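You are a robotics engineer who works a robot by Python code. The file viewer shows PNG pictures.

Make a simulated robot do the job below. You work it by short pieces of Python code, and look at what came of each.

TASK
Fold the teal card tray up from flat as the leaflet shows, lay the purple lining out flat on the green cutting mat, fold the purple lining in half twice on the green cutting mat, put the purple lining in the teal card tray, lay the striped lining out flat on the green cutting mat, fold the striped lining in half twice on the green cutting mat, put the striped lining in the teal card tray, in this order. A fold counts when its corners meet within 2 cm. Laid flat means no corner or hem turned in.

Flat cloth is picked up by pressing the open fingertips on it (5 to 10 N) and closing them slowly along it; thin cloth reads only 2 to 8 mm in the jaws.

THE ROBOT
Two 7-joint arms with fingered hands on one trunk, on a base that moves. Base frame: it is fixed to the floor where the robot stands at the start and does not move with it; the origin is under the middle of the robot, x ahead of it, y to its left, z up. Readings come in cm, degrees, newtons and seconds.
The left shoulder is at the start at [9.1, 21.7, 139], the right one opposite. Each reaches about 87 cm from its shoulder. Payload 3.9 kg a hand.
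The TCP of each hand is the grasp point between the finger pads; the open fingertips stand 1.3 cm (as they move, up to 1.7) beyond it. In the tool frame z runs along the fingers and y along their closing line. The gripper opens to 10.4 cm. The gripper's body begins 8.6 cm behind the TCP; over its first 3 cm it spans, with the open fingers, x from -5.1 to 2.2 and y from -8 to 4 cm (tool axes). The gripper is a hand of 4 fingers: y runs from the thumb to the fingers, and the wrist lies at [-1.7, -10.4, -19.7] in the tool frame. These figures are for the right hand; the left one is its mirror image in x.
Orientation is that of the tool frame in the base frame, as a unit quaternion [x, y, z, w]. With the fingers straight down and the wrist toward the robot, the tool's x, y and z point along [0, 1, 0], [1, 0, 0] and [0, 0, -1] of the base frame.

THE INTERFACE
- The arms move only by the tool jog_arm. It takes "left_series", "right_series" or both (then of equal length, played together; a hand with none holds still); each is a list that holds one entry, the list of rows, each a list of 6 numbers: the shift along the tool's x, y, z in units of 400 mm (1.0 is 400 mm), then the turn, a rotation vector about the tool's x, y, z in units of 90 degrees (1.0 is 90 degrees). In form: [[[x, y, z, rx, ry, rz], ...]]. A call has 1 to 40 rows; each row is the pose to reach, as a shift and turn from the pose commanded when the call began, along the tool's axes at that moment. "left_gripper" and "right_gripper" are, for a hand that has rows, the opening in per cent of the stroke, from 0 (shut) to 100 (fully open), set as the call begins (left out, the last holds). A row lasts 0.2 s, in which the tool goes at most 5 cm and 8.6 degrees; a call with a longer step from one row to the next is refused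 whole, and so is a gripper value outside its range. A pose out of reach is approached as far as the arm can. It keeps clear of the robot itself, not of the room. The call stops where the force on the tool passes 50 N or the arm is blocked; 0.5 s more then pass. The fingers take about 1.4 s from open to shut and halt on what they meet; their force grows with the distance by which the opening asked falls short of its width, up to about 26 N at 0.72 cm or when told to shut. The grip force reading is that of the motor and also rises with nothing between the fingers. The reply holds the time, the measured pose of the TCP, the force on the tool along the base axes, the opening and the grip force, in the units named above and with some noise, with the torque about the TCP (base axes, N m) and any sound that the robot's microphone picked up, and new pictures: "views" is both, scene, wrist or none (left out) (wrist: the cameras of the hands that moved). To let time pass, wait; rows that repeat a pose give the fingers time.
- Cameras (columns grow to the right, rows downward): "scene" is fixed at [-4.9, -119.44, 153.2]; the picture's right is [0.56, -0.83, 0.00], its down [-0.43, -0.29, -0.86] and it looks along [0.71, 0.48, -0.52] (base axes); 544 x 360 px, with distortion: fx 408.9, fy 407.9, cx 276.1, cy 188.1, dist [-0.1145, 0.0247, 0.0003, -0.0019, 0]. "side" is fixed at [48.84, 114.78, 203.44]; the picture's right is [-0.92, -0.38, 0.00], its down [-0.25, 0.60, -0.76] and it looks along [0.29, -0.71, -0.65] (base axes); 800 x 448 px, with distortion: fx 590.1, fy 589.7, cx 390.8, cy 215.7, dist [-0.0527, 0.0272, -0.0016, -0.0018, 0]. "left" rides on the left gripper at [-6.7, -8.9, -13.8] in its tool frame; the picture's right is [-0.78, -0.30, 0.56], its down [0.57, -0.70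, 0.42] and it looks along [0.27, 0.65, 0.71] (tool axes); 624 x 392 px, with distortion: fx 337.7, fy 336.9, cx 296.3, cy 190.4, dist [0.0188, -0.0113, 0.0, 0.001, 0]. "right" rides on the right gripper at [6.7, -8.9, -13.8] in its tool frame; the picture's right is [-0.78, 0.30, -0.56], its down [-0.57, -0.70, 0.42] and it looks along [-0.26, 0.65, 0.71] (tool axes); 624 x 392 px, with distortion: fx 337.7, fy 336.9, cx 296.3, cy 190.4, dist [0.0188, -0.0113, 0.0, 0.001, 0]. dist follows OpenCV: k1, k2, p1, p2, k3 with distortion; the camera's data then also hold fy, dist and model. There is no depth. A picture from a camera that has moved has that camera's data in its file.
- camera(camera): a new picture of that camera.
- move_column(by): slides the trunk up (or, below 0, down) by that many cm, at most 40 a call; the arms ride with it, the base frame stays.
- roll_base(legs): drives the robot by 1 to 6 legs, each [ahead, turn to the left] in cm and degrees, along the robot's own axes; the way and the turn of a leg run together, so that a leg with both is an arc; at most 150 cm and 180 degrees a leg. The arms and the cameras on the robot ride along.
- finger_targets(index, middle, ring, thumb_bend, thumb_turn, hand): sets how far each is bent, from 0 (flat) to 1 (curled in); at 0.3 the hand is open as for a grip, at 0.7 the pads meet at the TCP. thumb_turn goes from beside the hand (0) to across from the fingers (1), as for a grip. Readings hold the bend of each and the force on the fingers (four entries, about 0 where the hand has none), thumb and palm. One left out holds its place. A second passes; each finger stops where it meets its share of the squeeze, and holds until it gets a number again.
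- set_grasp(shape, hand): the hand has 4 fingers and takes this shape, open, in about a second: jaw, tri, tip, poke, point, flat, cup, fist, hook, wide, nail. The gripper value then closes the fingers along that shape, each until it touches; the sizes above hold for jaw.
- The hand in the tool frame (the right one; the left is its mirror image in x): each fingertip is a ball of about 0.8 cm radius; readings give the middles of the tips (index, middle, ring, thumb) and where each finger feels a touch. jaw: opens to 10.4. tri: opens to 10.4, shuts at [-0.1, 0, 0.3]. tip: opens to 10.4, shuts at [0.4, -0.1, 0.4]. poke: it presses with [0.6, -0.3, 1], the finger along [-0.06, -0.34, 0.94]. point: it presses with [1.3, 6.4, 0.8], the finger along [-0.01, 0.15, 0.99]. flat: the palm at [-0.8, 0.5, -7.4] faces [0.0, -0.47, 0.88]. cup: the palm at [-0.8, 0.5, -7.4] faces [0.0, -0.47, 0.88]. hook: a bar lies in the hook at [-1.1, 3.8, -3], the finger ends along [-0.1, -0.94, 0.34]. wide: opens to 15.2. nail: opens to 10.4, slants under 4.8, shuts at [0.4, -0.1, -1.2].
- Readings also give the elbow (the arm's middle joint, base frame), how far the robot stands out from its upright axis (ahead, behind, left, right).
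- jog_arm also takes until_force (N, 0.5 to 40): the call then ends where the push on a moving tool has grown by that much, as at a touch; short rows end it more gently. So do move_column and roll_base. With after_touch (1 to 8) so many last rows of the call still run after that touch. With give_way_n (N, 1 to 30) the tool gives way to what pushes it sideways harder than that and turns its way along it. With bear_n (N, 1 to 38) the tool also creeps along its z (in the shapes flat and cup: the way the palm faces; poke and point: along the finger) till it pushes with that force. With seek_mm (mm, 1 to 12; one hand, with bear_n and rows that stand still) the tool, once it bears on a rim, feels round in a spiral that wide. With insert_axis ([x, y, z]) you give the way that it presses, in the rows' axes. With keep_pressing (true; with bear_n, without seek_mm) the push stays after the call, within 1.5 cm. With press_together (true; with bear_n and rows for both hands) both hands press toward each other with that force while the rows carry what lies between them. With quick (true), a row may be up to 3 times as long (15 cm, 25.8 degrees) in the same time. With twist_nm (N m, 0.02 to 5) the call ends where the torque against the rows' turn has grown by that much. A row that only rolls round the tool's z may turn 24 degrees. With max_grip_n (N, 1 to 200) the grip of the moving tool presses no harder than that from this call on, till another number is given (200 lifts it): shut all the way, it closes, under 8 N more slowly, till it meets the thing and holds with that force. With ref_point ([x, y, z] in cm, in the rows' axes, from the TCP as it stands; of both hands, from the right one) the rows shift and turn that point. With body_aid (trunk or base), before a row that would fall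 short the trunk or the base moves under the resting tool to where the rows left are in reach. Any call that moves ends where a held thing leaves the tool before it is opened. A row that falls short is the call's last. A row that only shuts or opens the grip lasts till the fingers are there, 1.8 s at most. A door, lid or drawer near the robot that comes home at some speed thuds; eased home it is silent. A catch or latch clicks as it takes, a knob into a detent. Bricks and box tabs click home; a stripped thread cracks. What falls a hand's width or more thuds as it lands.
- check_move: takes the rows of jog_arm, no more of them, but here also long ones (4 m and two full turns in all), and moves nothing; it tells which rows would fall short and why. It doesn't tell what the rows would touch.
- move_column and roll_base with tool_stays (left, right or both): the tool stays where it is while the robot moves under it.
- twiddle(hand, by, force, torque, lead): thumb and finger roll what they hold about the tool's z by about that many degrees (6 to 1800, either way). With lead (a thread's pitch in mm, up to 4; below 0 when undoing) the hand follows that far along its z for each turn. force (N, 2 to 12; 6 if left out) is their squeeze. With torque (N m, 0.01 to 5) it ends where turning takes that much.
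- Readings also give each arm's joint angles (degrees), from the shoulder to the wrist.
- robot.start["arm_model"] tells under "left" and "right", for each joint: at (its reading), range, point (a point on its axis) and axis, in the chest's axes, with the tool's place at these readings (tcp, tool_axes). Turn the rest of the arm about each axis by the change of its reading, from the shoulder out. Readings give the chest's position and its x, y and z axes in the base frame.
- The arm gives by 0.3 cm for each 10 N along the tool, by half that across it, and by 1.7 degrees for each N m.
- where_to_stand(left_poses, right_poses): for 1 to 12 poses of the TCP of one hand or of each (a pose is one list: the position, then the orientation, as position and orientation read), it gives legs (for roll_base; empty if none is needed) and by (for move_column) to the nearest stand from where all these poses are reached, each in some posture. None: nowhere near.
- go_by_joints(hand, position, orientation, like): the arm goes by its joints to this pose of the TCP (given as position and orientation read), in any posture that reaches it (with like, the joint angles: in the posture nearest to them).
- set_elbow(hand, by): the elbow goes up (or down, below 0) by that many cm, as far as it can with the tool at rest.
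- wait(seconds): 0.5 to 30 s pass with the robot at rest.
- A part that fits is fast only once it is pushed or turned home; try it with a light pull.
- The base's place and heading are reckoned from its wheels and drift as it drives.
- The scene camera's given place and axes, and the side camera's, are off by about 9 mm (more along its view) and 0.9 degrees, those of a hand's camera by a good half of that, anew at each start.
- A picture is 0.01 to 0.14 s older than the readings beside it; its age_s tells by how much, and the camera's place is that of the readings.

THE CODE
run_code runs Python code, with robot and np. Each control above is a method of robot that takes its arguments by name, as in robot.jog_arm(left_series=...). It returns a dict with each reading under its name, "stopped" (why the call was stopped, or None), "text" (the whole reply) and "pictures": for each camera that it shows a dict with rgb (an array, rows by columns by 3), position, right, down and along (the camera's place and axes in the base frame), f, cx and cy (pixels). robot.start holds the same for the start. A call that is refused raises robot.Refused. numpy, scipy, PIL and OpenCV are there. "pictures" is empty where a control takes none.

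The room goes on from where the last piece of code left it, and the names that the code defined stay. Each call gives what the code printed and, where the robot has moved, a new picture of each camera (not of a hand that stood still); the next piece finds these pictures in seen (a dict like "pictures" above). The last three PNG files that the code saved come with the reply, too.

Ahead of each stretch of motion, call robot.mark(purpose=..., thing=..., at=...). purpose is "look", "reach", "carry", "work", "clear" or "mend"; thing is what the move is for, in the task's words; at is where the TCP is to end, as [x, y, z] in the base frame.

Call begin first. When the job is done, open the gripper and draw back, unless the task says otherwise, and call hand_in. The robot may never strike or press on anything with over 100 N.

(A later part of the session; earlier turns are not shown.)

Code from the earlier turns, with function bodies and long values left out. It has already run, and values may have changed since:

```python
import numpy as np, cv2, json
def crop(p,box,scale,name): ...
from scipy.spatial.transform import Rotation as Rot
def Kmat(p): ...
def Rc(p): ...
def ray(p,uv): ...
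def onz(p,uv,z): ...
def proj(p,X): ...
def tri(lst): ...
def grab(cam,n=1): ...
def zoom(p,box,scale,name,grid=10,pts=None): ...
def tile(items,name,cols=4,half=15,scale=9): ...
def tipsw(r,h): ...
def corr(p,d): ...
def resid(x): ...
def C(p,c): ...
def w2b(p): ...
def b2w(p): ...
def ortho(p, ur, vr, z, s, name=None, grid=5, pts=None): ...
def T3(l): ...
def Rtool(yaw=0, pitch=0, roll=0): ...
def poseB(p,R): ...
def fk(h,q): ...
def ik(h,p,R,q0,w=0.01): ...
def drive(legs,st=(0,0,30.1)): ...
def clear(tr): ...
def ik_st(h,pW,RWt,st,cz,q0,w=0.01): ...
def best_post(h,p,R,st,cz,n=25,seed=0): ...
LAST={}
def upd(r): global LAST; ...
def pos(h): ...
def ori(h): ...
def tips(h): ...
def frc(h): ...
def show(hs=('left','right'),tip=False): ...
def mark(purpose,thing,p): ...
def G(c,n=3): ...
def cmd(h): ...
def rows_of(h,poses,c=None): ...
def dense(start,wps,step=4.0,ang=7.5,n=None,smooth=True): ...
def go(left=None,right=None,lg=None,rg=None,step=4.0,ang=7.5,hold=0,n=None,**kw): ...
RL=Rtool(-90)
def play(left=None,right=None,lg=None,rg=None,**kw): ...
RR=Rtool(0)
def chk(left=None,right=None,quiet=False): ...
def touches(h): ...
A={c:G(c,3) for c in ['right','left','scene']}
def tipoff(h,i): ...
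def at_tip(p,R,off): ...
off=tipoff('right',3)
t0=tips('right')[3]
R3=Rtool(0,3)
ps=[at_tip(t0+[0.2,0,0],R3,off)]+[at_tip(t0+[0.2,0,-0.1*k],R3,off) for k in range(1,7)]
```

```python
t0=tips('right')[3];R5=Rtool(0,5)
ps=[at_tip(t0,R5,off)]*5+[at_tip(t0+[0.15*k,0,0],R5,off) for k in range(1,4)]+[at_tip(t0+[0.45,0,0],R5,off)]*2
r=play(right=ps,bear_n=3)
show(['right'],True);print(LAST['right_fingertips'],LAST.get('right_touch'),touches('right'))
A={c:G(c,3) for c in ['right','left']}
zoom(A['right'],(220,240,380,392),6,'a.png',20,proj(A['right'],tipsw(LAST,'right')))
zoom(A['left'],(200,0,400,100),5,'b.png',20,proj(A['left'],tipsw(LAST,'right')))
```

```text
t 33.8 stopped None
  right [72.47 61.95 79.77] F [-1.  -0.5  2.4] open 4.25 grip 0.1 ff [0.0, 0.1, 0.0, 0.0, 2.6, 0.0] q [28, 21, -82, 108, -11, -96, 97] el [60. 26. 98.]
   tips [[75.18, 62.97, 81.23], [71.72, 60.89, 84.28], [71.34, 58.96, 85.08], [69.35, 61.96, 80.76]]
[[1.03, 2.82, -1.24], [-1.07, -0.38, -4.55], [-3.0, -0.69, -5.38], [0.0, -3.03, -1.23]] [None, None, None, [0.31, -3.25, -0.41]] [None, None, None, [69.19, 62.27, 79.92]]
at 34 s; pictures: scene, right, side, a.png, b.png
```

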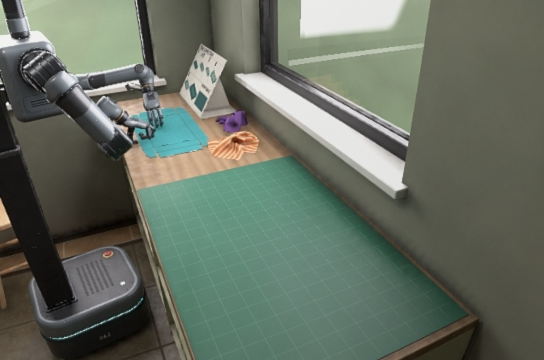

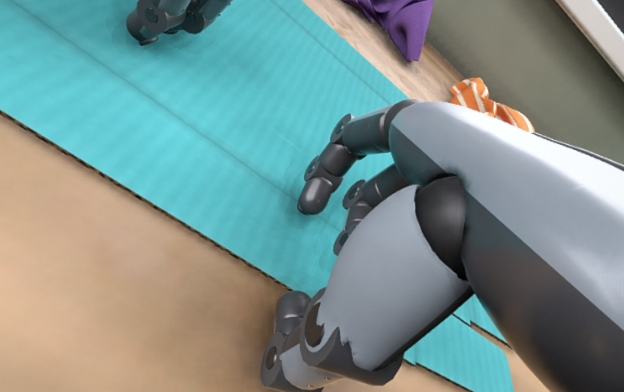

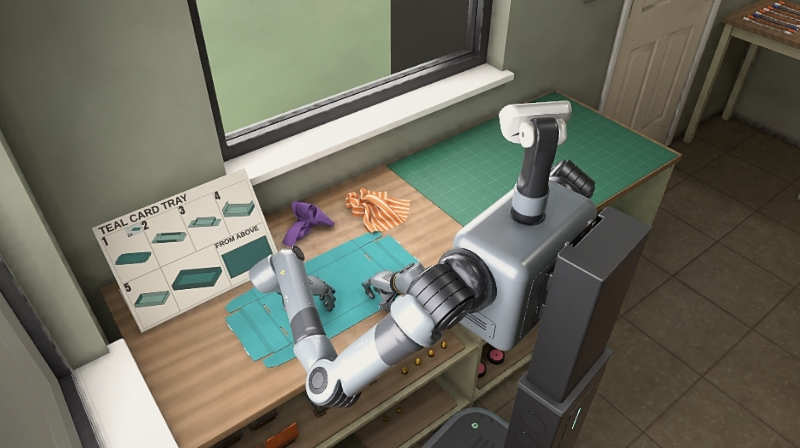

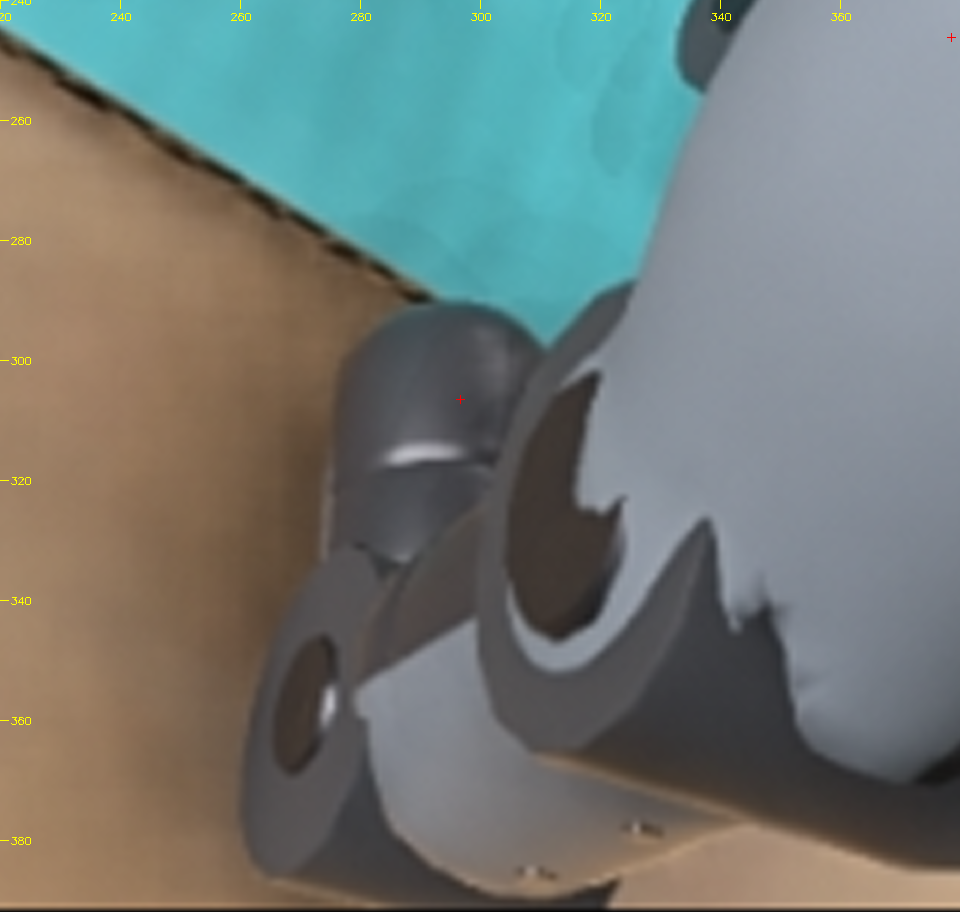

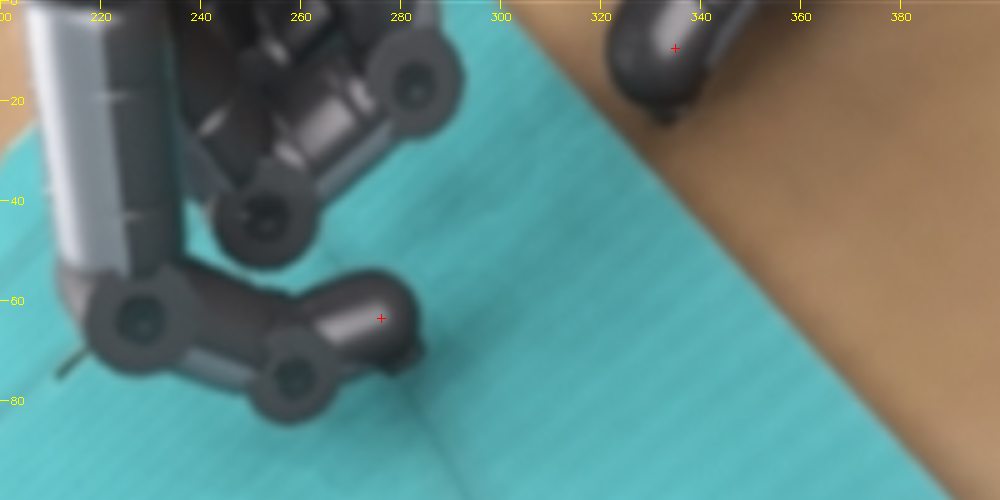

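```python
p=cmd('right')[0];R=ori('right')
ps=[(p+[0.12*k,0,0],R) for k in range(1,6)]+[(p+[0.6,0,0],R)]*2
r=play(right=ps,bear_n=3)
show(tip=True);print(LAST['right_fingertips'],LAST.get('right_touch'),touches('right'))
A={c:G(c,3) for c in ['right','left']}
zoom(A['right'],(220,240,380,392),6,'a.png',20,proj(A['right'],tipsw(LAST,'right')))
zoom(A['left'],(200,0,400,100),5,'b.png',20,proj(A['left'],tipsw(LAST,'right')))
```

```text
t 35.6 stopped None
  left [79.43 78.44 81.53] F [0.9 0.8 9.2] open 5.74 grip 0.6 ff [5.4, 0.9, 0.0, 0.1, 2.7, 0.0] q [19, 41, -22, 97, 80, -86, -71] el [ 46.  92. 102.]
   tips [[78.38, 74.85, 81.18], [80.59, 74.48, 81.26], [82.7, 74.61, 81.61], [79.47, 82.26, 81.36]]
  right [73.05 62.02 79.71] F [-3.  -0.5  3.5] open 4.25 grip 0.0 ff [0.0, 0.0, 0.0, 0.0, 5.0, 0.0] q [28, 21, -81, 108, -11, -95, 97] el [60. 26. 98.]
   tips [[75.76, 63.05, 81.17], [72.3, 60.96, 84.22], [71.92, 59.04, 85.02], [69.93, 62.03, 80.69]]
[[1.03, 2.82, -1.24], [-1.07, -0.38, -4.55], [-3.0, -0.69, -5.38], [0.0, -3.03, -1.23]] [None, None, None, [0.07, -2.78, -0.43]] [None, None, None, [70.24, 62.09, 79.91]]
at 36 s; pictures: scene, right, side, a.png, b.png
```

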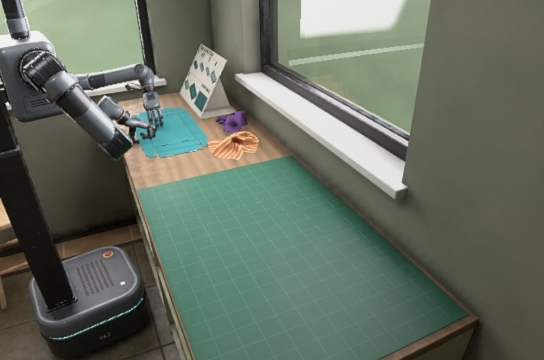

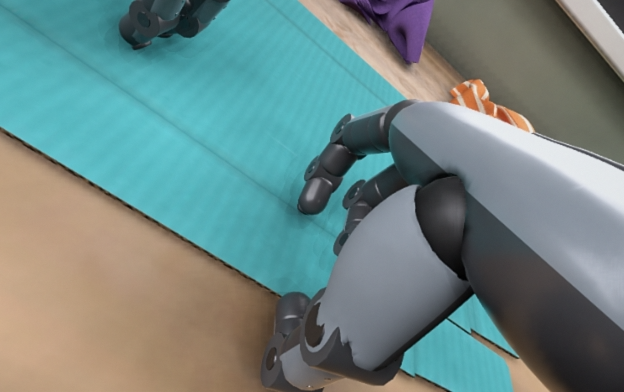

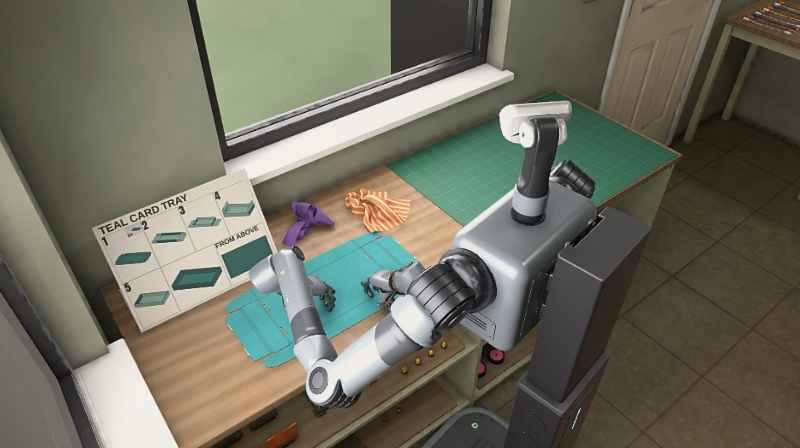

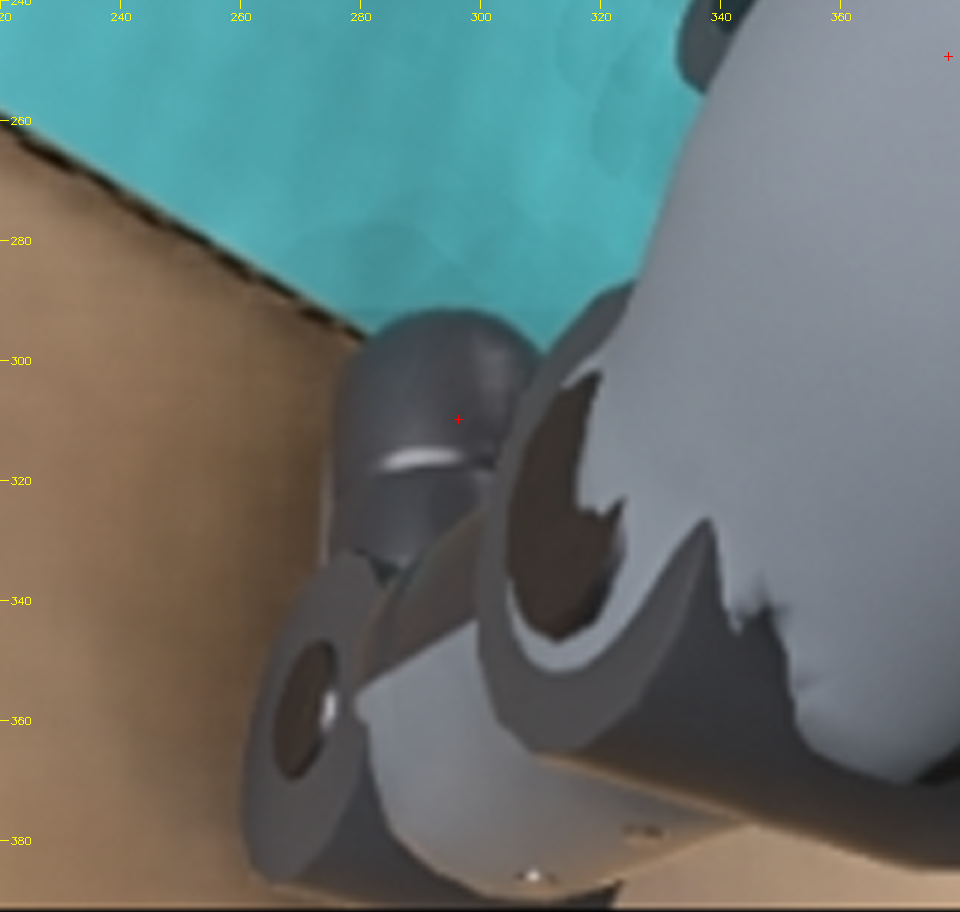

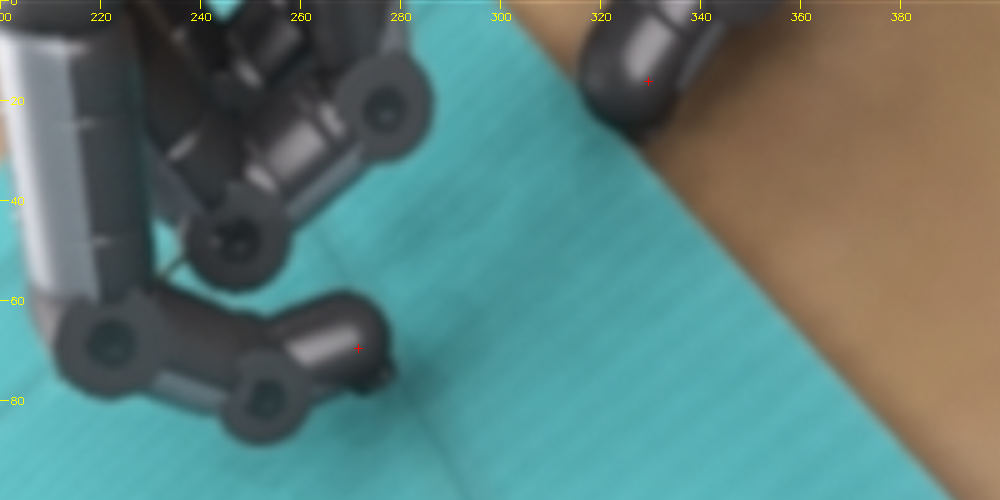

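```python
p,R=cmd('right')
def arc(th,r=4.8): return np.array([r*(1-np.cos(np.radians(th))),0,r*np.sin(np.radians(th))])
ps=[(p+arc(t)+[0.08,0,0],R) for t in (2,5,9,13,17,21,25,30)]
r=play(right=ps)
show(tip=True);print(LAST['right_fingertips'],LAST.get('right_touch'),touches('right'))
A={c:G(c,3) for c in ['right','left']}
zoom(A['left'],(200,0,500,200),3.5,'b.png',20,proj(A['left'],tipsw(LAST,'right')))
```

```text
t 37.7 stopped None
  left [79.44 78.43 81.52] F [0.1 1.  9.2] open 5.8 grip 0.6 ff [5.1, 1.4, 0.0, 0.0, 3.2, 0.1] q [19, 41, -22, 97, 80, -86, -71] el [ 46.  92. 102.]
   tips [[78.46, 74.66, 81.15], [80.6, 74.47, 81.25], [82.71, 74.59, 81.6], [79.48, 82.25, 81.35]]
  right [73.78 61.95 82.15] F [ 1.  -0.1  0.1] open 4.29 grip 0.0 ff [0.1, 0.1, 0.0, 0.0, 0.0, 0.1] q [29, 21, -79, 110, -10, -98, 94] el [60. 26. 98.]
   tips [[76.49, 62.98, 83.61], [73.03, 60.9, 86.66], [72.65, 58.98, 87.47], [70.66, 61.96, 83.13]]
[[1.03, 2.82, -1.24], [-1.07, -0.38, -4.55], [-3.0, -0.69, -5.38], [0.0, -3.03, -1.23]] [None, None, None, [0.07, -2.78, -0.43]] None
at 38 s; pictures: scene, right, side, b.png
```

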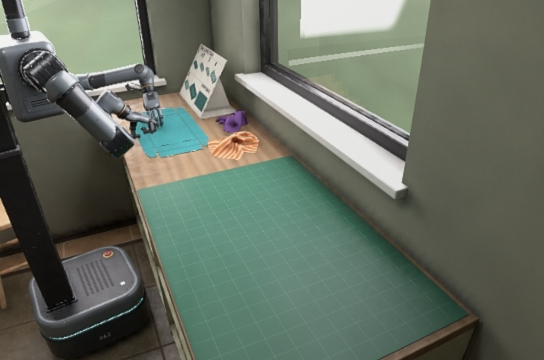

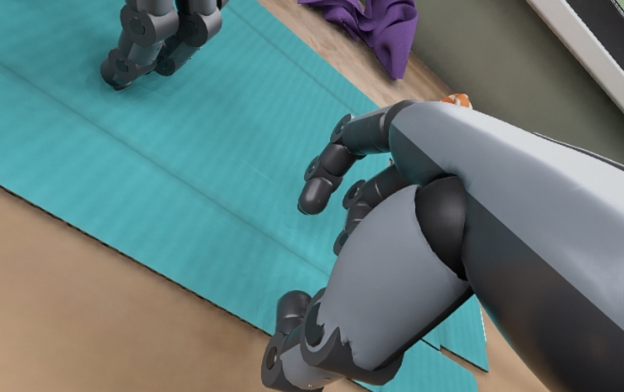

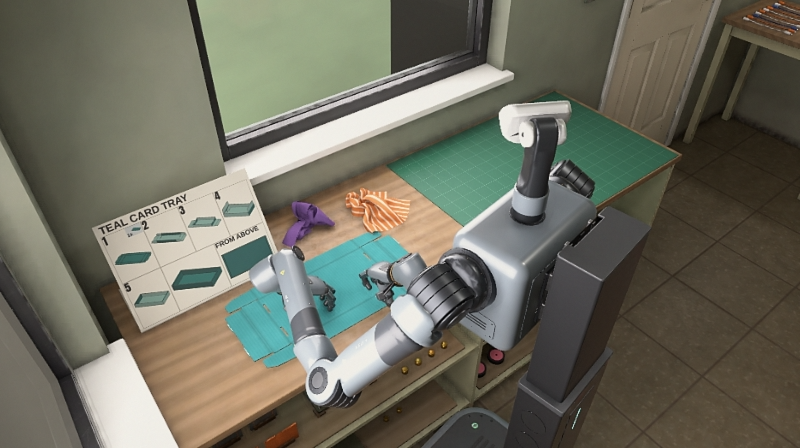

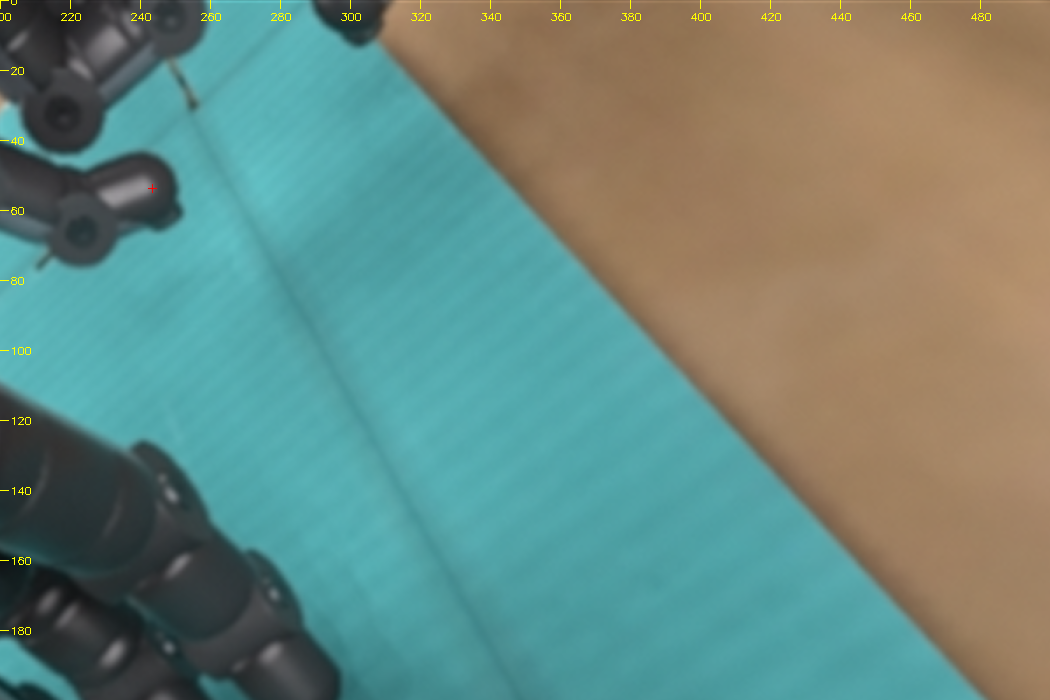

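```python
mark('mend','teal card tray',[73,62,80])
off=tipoff('right',3)
play(left=[cmd('left')]*5,bear_n=17,keep_pressing=True)
go(right=[at_tip([69.3,62,82],R5,off),at_tip([69.3,62,81.0],R5,off)],step=1.0)
p,R=cmd('right');p=p+([69.3,62,80.95]-tips('right')[3])
play(right=[(p,R)]*4+[(p+[.2,0,0],R),(p+[.4,0,0],R)]+[(p+[.5,0,0],R)]*2,bear_n=2)
show(tip=True);print(touches('right'))
p,R=cmd('right')
ax=[float(a) for a in R.inv().apply([1,0,0])]
try:
    play(right=[(p,R)]*6,bear_n=7,insert_axis=ax)
    show(tip=True);print(touches('right'))
    p,R=cmd('right')
    play(right=[(p+[0,0,.1*k],R) for k in range(1,6)]+[(p+[0,0,.5],R)]*3,bear_n=7,insert_axis=ax)
    show(tip=True);print(touches('right'))
except robot.Refused as e: print(e)
A={c:G(c,3) for c in ['right','left']}
zoom(A['left'],(200,0,500,200),3.5,'b.png',20,proj(A['left'],tipsw(LAST,'right')))
```

```text
t 42.5 stopped None
  left [79.45 78.41 81.51] F [-1.5  1.9 16.9] open 5.8 grip 0.9 ff [8.6, 2.1, 0.0, 0.0, 6.9, 0.0] q [19, 40, -22, 97, 80, -86, -71] el [ 46.  93. 102.]
   tips [[78.46, 74.65, 81.14], [80.52, 74.71, 81.2], [82.71, 74.57, 81.59], [79.49, 82.23, 81.34]]
  right [72.86 61.82 79.87] F [-0.6  0.3  1.4] open 4.24 grip 0.1 ff [0.0, 0.0, 0.0, 0.0, 1.1, 0.0] q [27, 21, -81, 108, -12, -95, 96] el [60. 26. 98.]
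   tips [[75.57, 62.84, 81.34], [72.1, 60.75, 84.37], [71.71, 58.82, 85.17], [69.88, 61.83, 80.92]]
[None, None, None, [69.72, 62.03, 79.89]]
t 44.0 stopped None
  left [79.5  78.42 81.51] F [ 1.4  0.7 15.6] open 5.8 grip 0.2 ff [8.8, 1.1, 0.0, 0.0, 6.0, 0.1] q [19, 40, -22, 97, 80, -86, -71] el [ 46.  93. 102.]
   tips [[78.53, 74.65, 81.13], [80.59, 74.72, 81.2], [82.78, 74.59, 81.6], [79.48, 82.43, 81.37]]
  right [73.21 61.89 79.77] F [-5.3 -1.8  1.4] open 4.28 grip 0.0 ff [0.1, 0.1, 0.1, 0.0, 6.5, 0.0] q [28, 21, -80, 107, -12, -95, 96] el [60. 26. 97.]
   tips [[75.92, 62.92, 81.24], [72.45, 60.84, 84.28], [72.07, 58.92, 85.09], [70.15, 61.89, 80.82]]
[None, None, None, [70.51, 61.67, 80.06]]
t 45.8 stopped None
  left [79.58 78.33 81.46] F [ 3.   0.5 15.9] open 5.8 grip 0.2 ff [9.0, 1.1, 0.1, 0.0, 5.9, 0.0] q [19, 40, -22, 97, 80, -86, -71] el [ 46.  93. 102.]
   tips [[78.62, 74.56, 81.09], [80.68, 74.64, 81.16], [82.87, 74.52, 81.56], [79.54, 82.34, 81.31]]
  right [73.73 61.97 80.13] F [-4.6 -0.8 -1.9] open 4.24 grip 0.0 ff [0.0, 0.0, 0.1, 0.0, 5.1, 0.0] q [28, 21, -80, 107, -11, -95, 96] el [60. 26. 97.]
   tips [[76.44, 63.0, 81.6], [72.97, 60.92, 84.63], [72.59, 58.99, 85.44], [70.67, 61.97, 81.18]]
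[None, None, None, [71.44, 61.43, 80.41]]
at 46 s; pictures: scene, right, side, b.png
```

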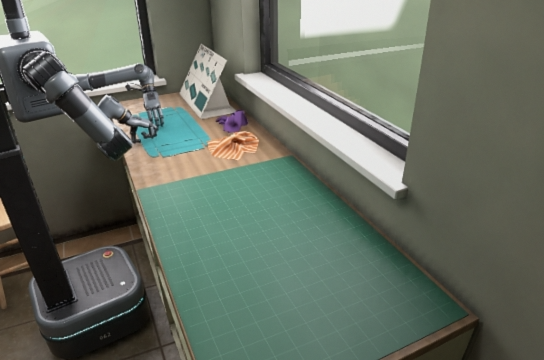

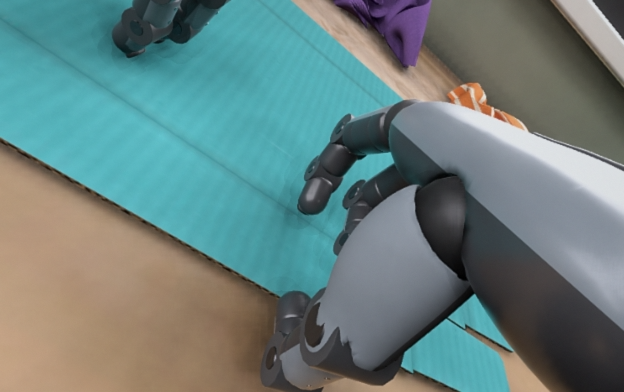

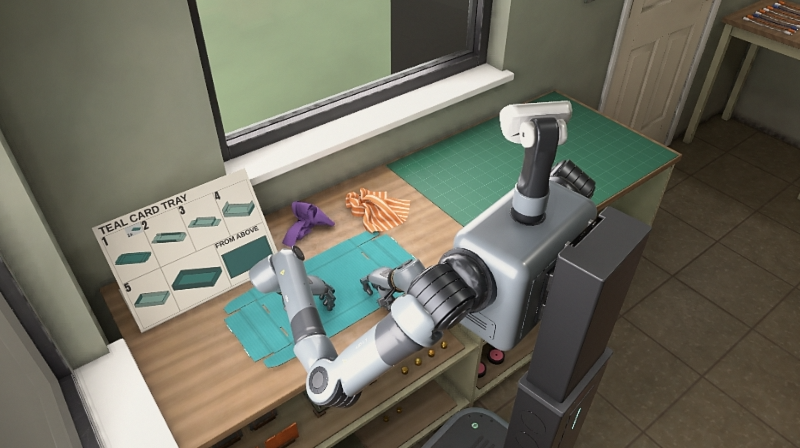

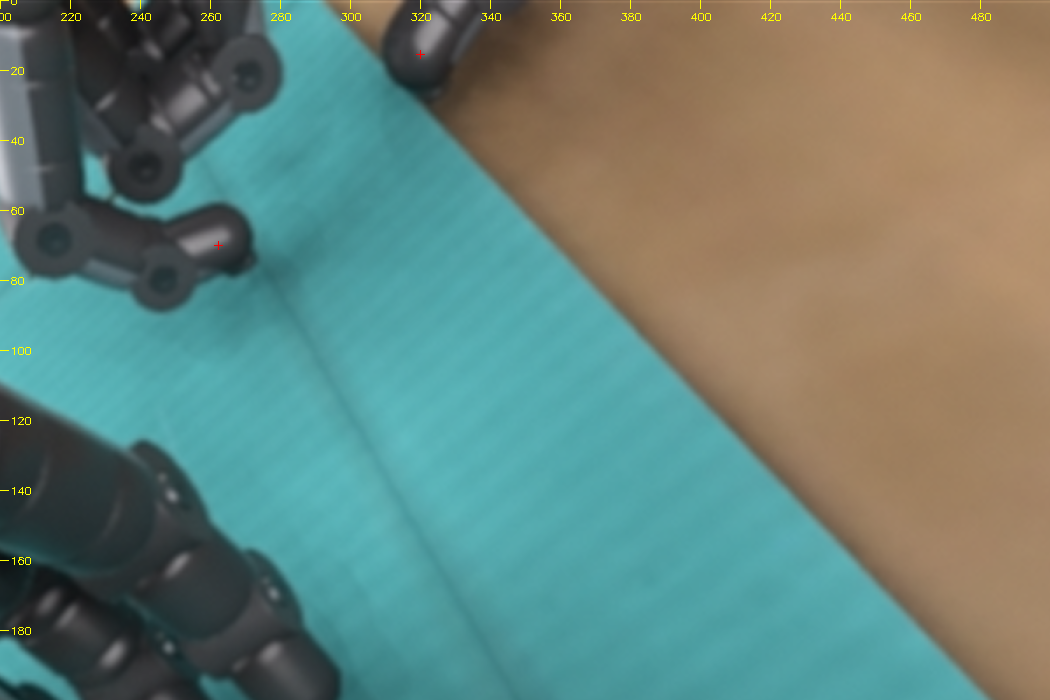

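```python
A={c:G(c,3) for c in ['right','left','side']}
ortho(A['side'],(62,105),(38,102),80.3,18,'a.png',2)
ortho(A['left'],(62,105),(38,102),80.3,18,'b.png',2)
ortho(A['right'],(62,105),(38,102),80.3,18,'c.png',2)
Fs=[];Ts=[]
for i in range(10):
    r=robot.camera(camera='scene'); 
    if 'right_contact_force' in r: Fs.append(b2w(r['right_contact_force']))
print(np.mean(Fs,0) if Fs else r['text'])
```

```text
taken
at 46 s; pictures: a.png, b.png, c.png
```

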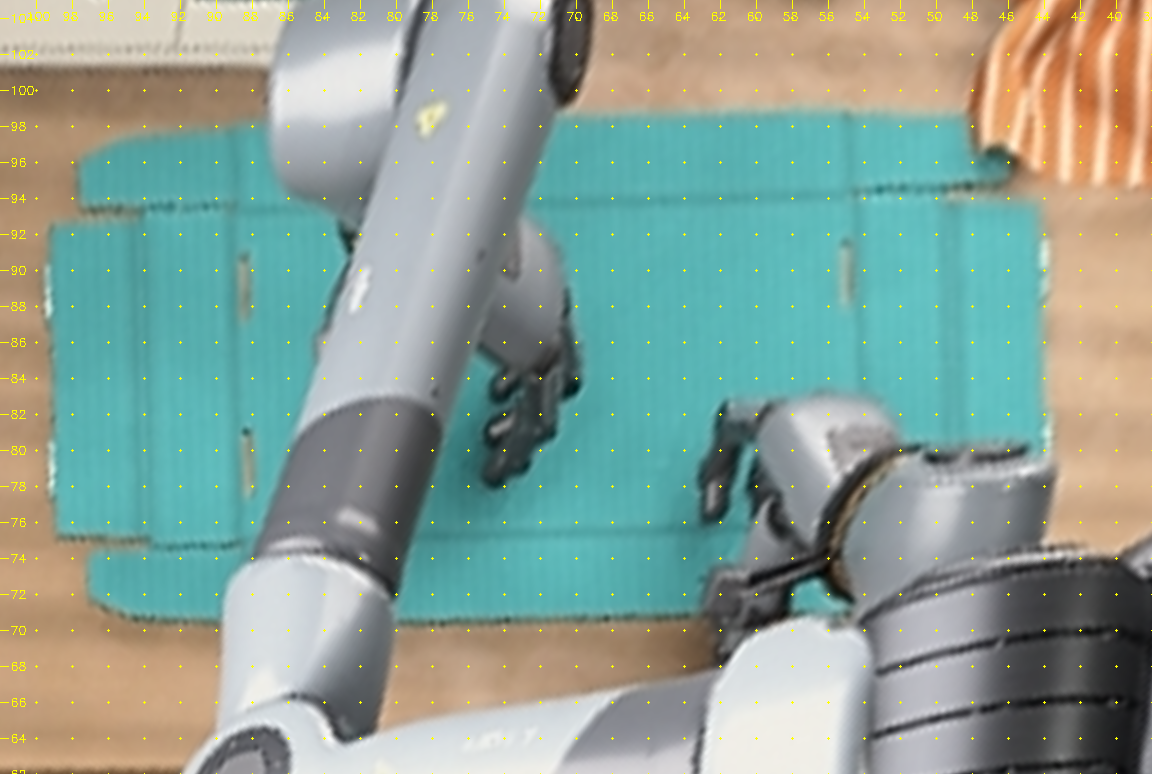

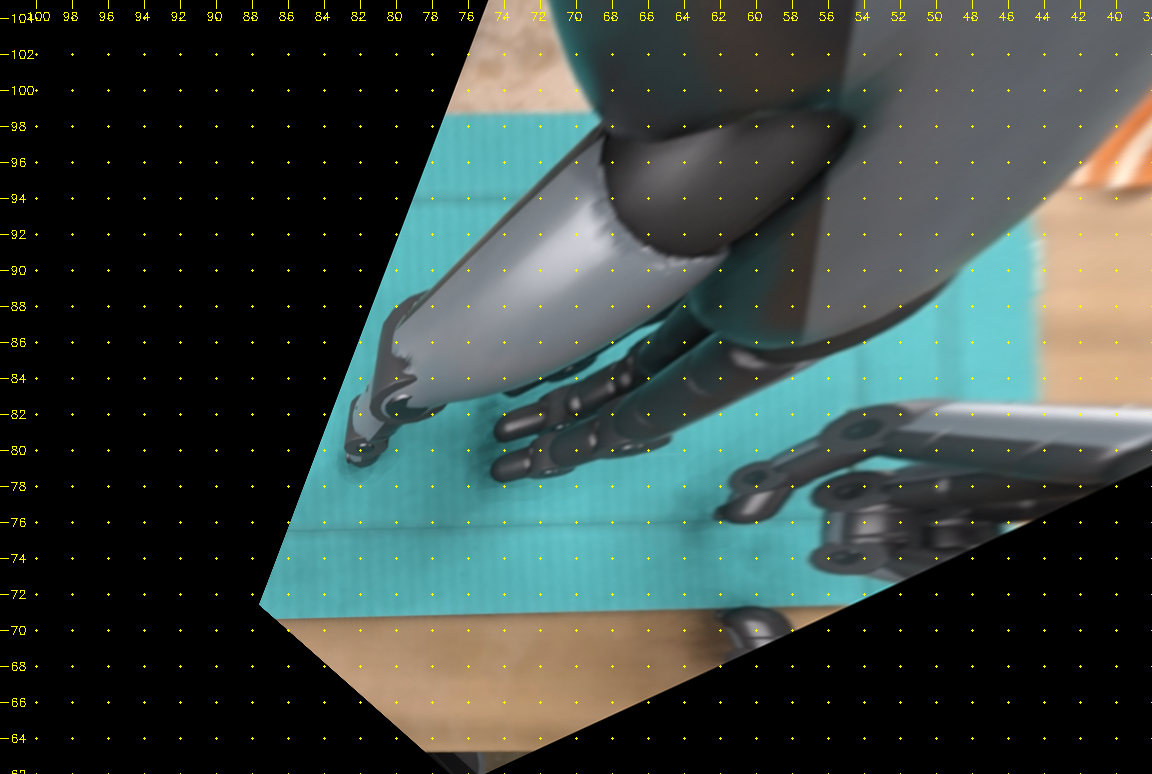

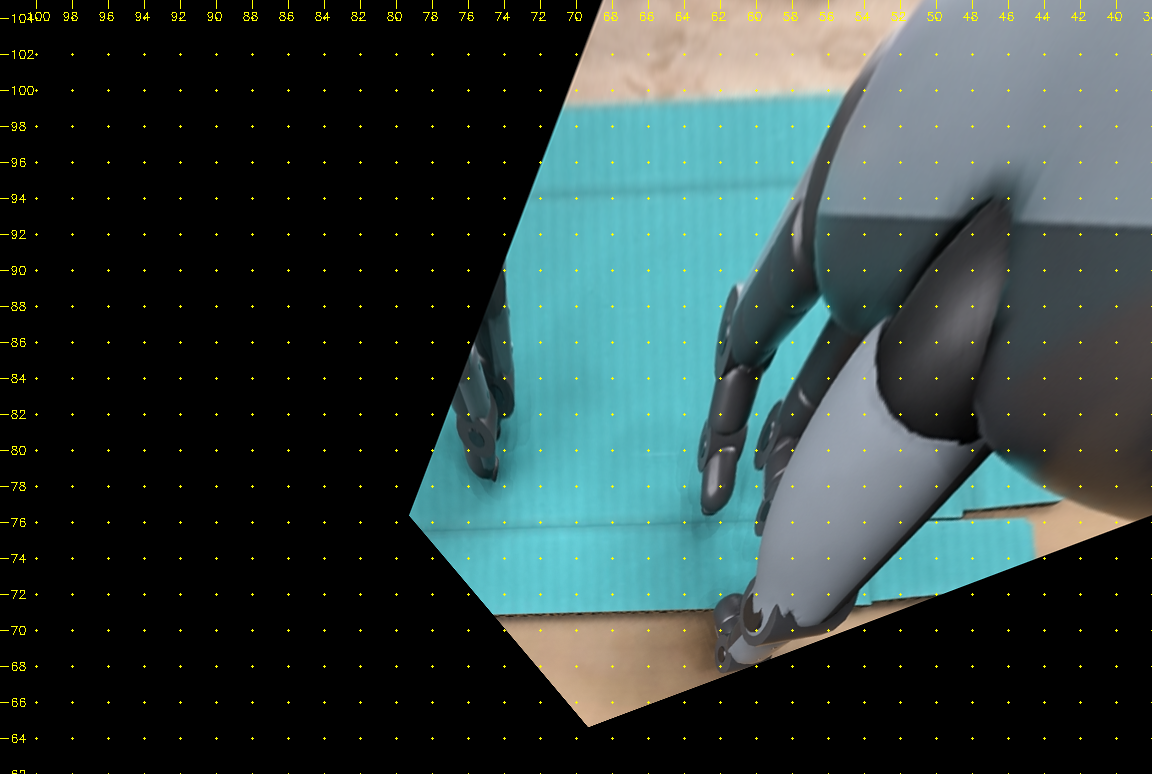

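```python
mark('work','teal card tray',[74.5,62,82.5])
p,R=cmd('right')
ax=[float(a) for a in R.inv().apply([np.cos(.25),0,-np.sin(.25)])]
ps=[(p+arc(t)-arc(4),R) for t in (6,9,12,15,18,21,24,27,30,30,30)]
play(right=ps,bear_n=4,insert_axis=ax)
show(tip=True);print(touches('right'))
A={c:G(c,3) for c in ['right','left']}
zoom(A['left'],(200,0,500,200),3.5,'b.png',20,proj(A['left'],tipsw(LAST,'right')))
```

```text
t 48.5 stopped None
  left [79.58 78.32 81.46] F [ 3.2  1.3 16.7] open 5.8 grip 0.8 ff [9.0, 1.4, 0.0, 0.0, 6.3, 0.0] q [19, 40, -22, 97, 80, -86, -71] el [ 46.  93. 102.]
   tips [[78.62, 74.55, 81.08], [80.68, 74.63, 81.15], [82.87, 74.51, 81.54], [79.45, 82.19, 81.26]]
  right [75.45 61.93 82.12] F [ 0.5 -0.3 -0.2] open 4.2 grip 0.0 ff [0.1, 0.0, 0.0, 0.0, 0.0, 0.1] q [29, 21, -77, 108, -9, -96, 93] el [61. 26. 98.]
   tips [[78.15, 62.95, 83.59], [74.67, 60.88, 86.62], [74.28, 58.95, 87.43], [72.38, 62.08, 83.13]]
None
at 49 s; pictures: scene, right, side, b.png
```

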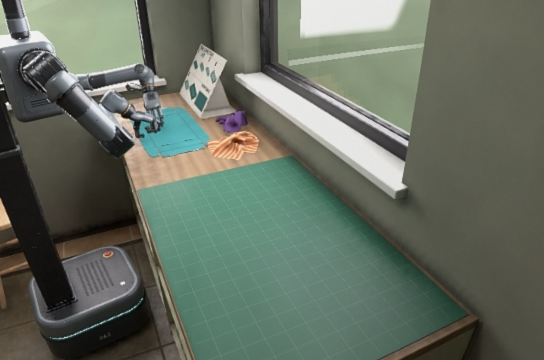

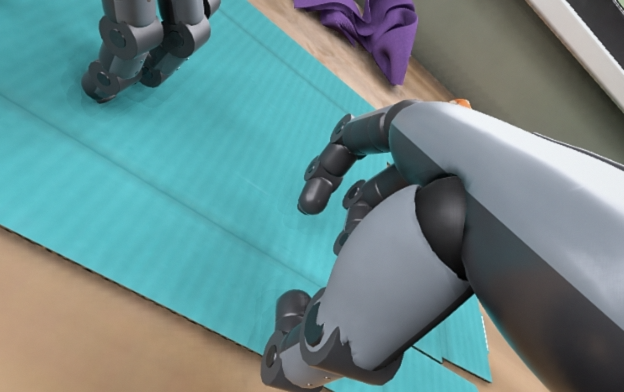

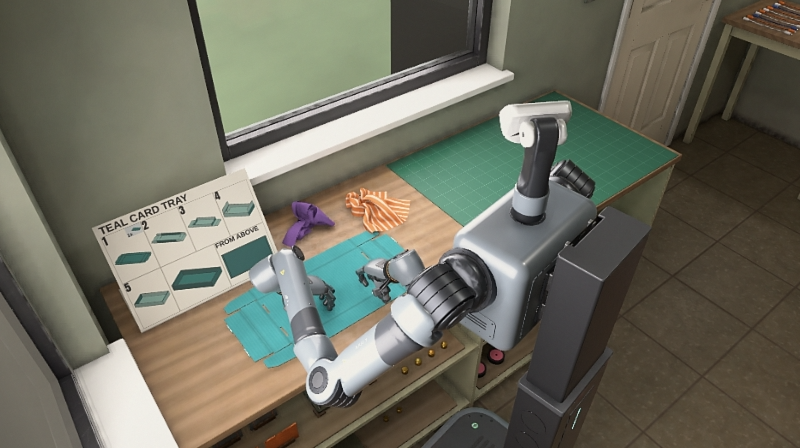

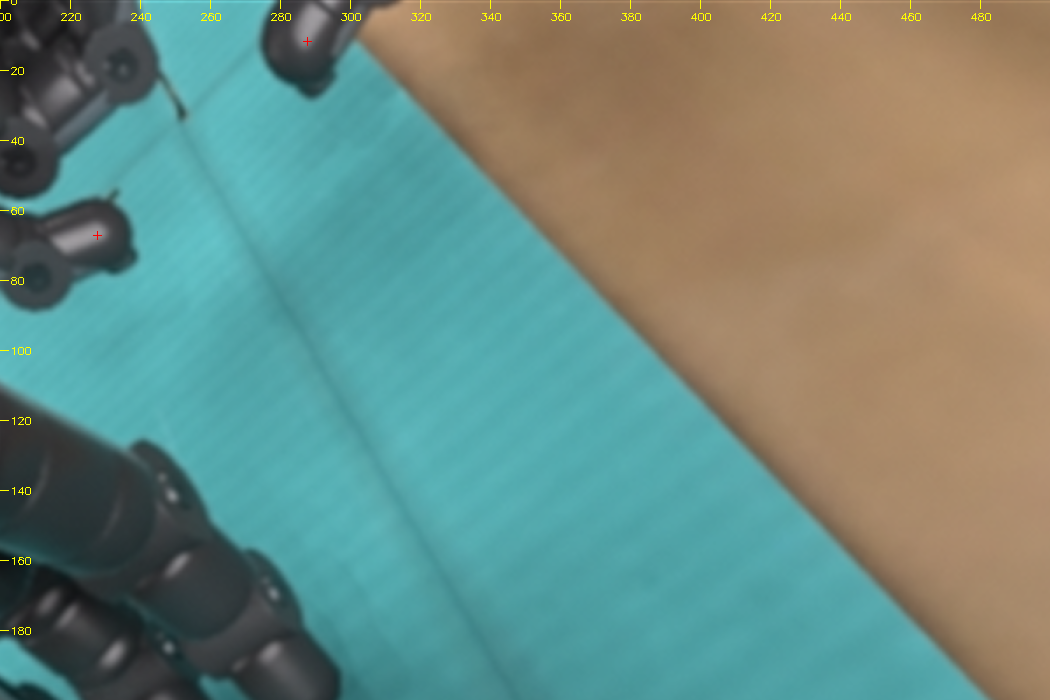

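```python
def go2(left=None,right=None,**kw):
    if not chk(left,right,True): raise RuntimeError('out of reach')
    return go(left,right,**kw)
mark('mend','teal card tray',[74,48.6,80])
off=tipoff('right',3)
pl=pos('left')
go2(left=[(pl+[0,0,1.2],RL),([83.6,73,83],RL)],right=[at_tip([71,52,83.5],R5,off),at_tip([70.6,48.8,82.3],R5,off)],step=3)
upd(robot.set_grasp(shape='wide',hand='left'));print(LAST['left_fingertips'])
zt=max(t[2] for t in LAST['left_fingertips'])+0.8
go(left=[([83.6,73,80.3+zt+0.3],RL)],step=1.5)
play(left=[cmd('left')]*6,bear_n=16,keep_pressing=True)
show(tip=True);print(touches('left'),LAST['left_fingertips'],LAST['left_touch'])
A={c:G(c,3) for c in ['right','left','side']}
ortho(A['side'],(62,105),(38,102),80.3,18,'a.png',2)
ortho(A['right'],(64,90),(38,70),80.3,30,'c.png',1)
```

```text
[[-1.54, 8.3, -1.37], [1.1, 8.31, -1.23], [3.77, 8.01, -1.36], [0.02, -8.27, -1.26]]
t 53.9 stopped None
  left [83.58 73.01 79.61] F [-0.4  1.1 16.5] open 15.21 grip 0.1 ff [0.1, 9.5, 0.1, 0.0, 6.7, 0.0] q [27, 33, -28, 88, 76, -82, -70] el [ 51.  89. 101.]
   tips [[82.06, 64.75, 81.13], [84.58, 64.5, 81.07], [87.24, 64.63, 81.54], [83.6, 81.43, 80.97]]
  right [73.65 48.47 81.09] F [0.  0.6 0.9] open 4.2 grip 0.0 ff [0.0, 0.1, 0.0, 0.0, 0.1, 0.0] q [18, 47, -76, 128, -15, -86, 94] el [ 56.  12. 102.]
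   tips [[76.35, 49.51, 82.57], [72.88, 47.39, 85.59], [72.51, 45.46, 86.38], [70.58, 48.59, 82.1]]
[None, [84.46, 64.0, 80.4], None, [83.6, 81.39, 80.33]] [[-1.47, 8.28, -1.47], [1.05, 8.52, -1.38], [3.71, 8.38, -1.83], [-0.01, -8.4, -1.43]] [None, [0.93, 9.02, -0.71], None, [-0.02, -8.37, -0.79]]
at 54 s; pictures: scene, right, left, side, a.png, c.png
```

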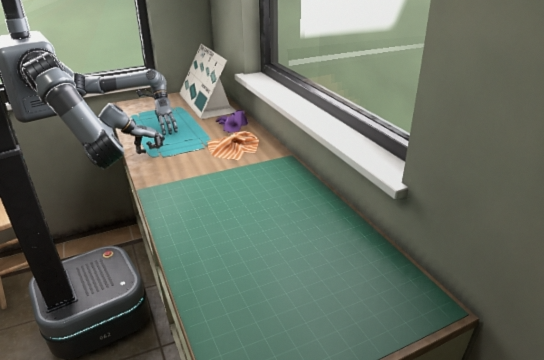

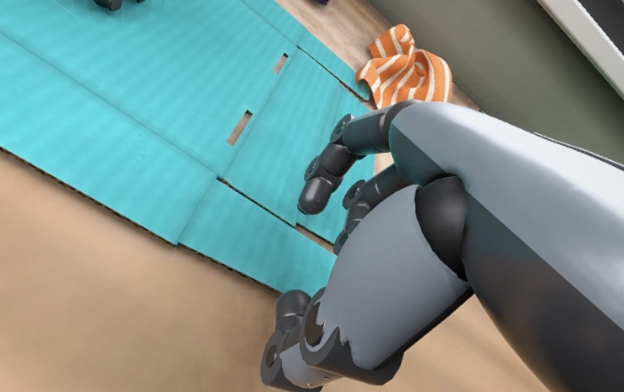

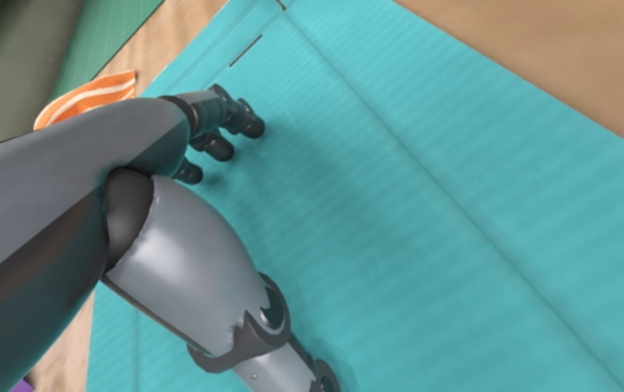

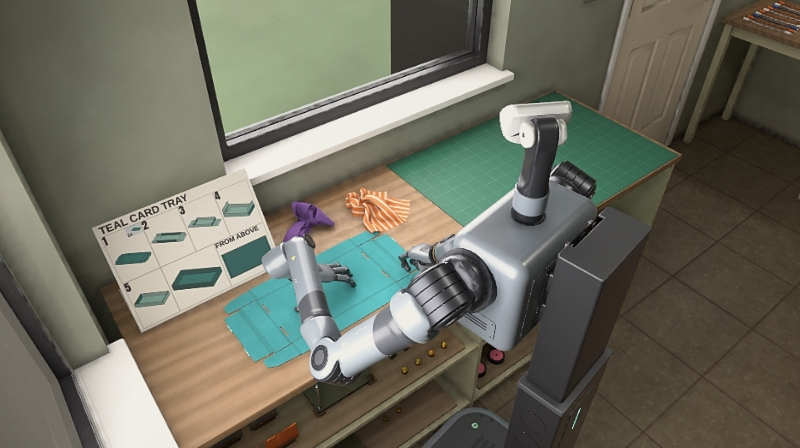

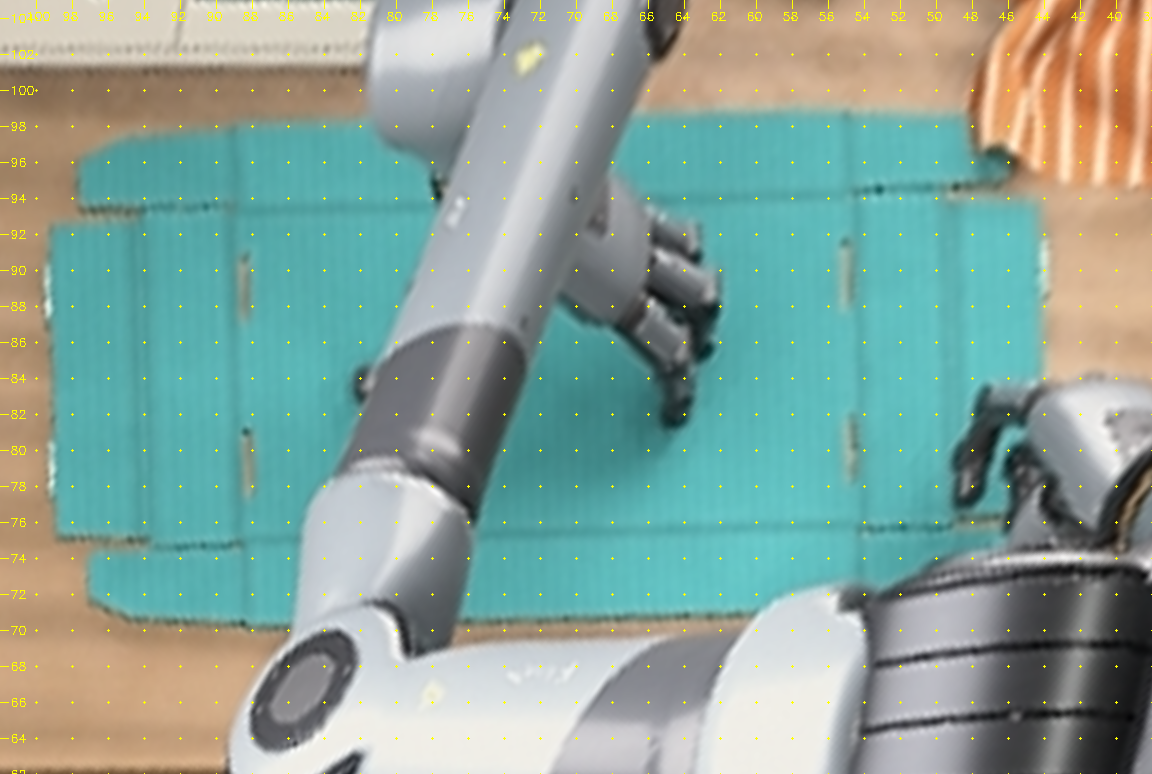

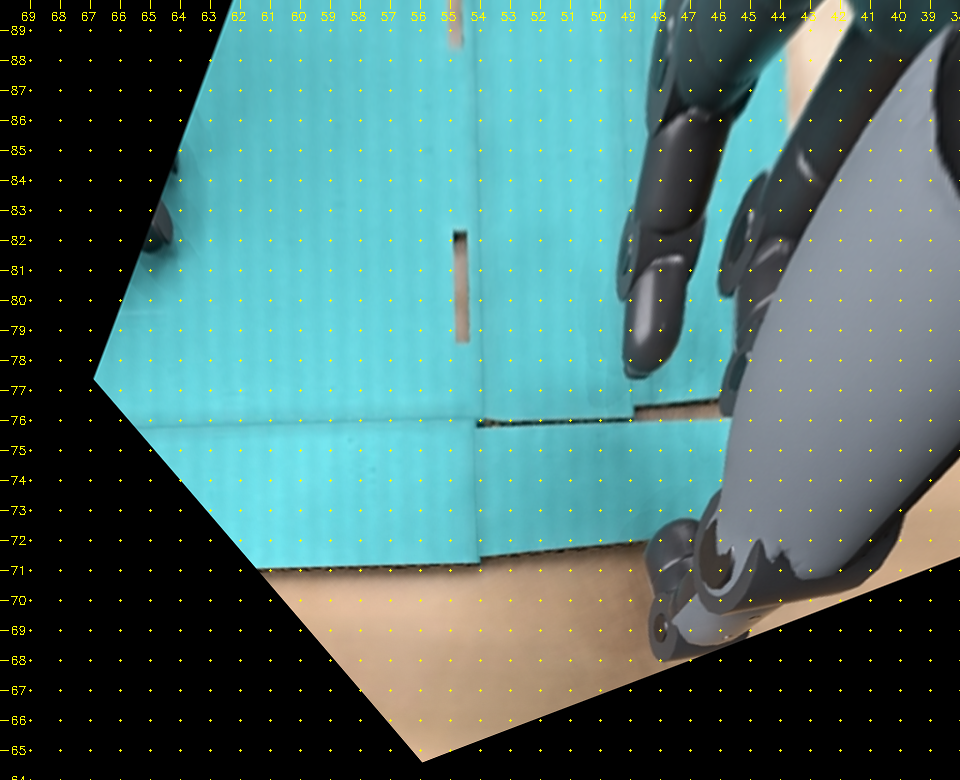

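```python
mark('work','teal card tray',[74.5,49.6,83])
off=tipoff('right',3)
go(right=[at_tip([70.7,48.7,81.05],R5,off)],step=0.7)
p,R=cmd('right');p=p+([70.75,48.7,80.95]-tips('right')[3])
play(right=[(p,R)]*3+[(p+[.15,0,0],R),(p+[.3,0,0],R)]+[(p+[.4,0,0],R)]*2,bear_n=1.5)
show(['right'],tip=True);print(touches('right'))
p,R=cmd('right');t0=p+R.apply(off)
ax=[float(a) for a in R.inv().apply([1,0,0])]
def earpose(ph,r=5.35):
    return at_tip(t0+[0,r*(1-np.cos(np.radians(ph))),r*np.sin(np.radians(ph))],Rot.from_euler('x',-ph*0.4,degrees=True)*R,off)
ps=[(p,R)]*5+[earpose(a) for a in (1.5,3,6,9,12,15,18,21,24,24,24)]
play(right=ps,bear_n=4.5,insert_axis=ax)
show(tip=True);print(touches('right'))
```

```text
t 56.8 stopped None
  right [74.15 48.77 79.83] F [-0.1 -0.3  1.3] open 4.3 grip 0.1 ff [0.0, 0.1, 0.0, 0.0, 1.2, 0.0] q [18, 46, -76, 125, -15, -84, 95] el [ 57.  13. 101.]
   tips [[76.85, 49.81, 81.31], [73.38, 47.69, 84.33], [73.0, 45.76, 85.12], [71.05, 48.78, 80.8]]
[None, None, None, [70.95, 49.0, 80.12]]
t 60.4 stopped None
  left [83.59 72.86 79.57] F [ 0.1  1.8 16.2] open 15.21 grip 0.2 ff [0.1, 10.4, 0.0, 0.0, 5.8, 0.0] q [27, 33, -28, 88, 77, -82, -70] el [ 50.  89. 101.]
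   tips [[82.08, 64.61, 81.16], [84.69, 64.61, 81.01], [87.26, 64.5, 81.57], [83.65, 81.32, 80.99]]
  right [74.8  48.95 81.95] F [-3.5 -1.3 -0.8] open 4.21 grip 0.1 ff [0.0, 0.1, 0.0, 0.1, 4.6, 0.0] q [22, 40, -76, 124, -12, -97, 87] el [ 58.  16. 100.]
   tips [[77.49, 50.23, 83.24], [74.03, 48.64, 86.56], [73.66, 46.86, 87.67], [71.7, 49.11, 82.91]]
[None, None, None, [72.43, 48.55, 82.37]]
at 60 s; pictures: scene, right, side
```

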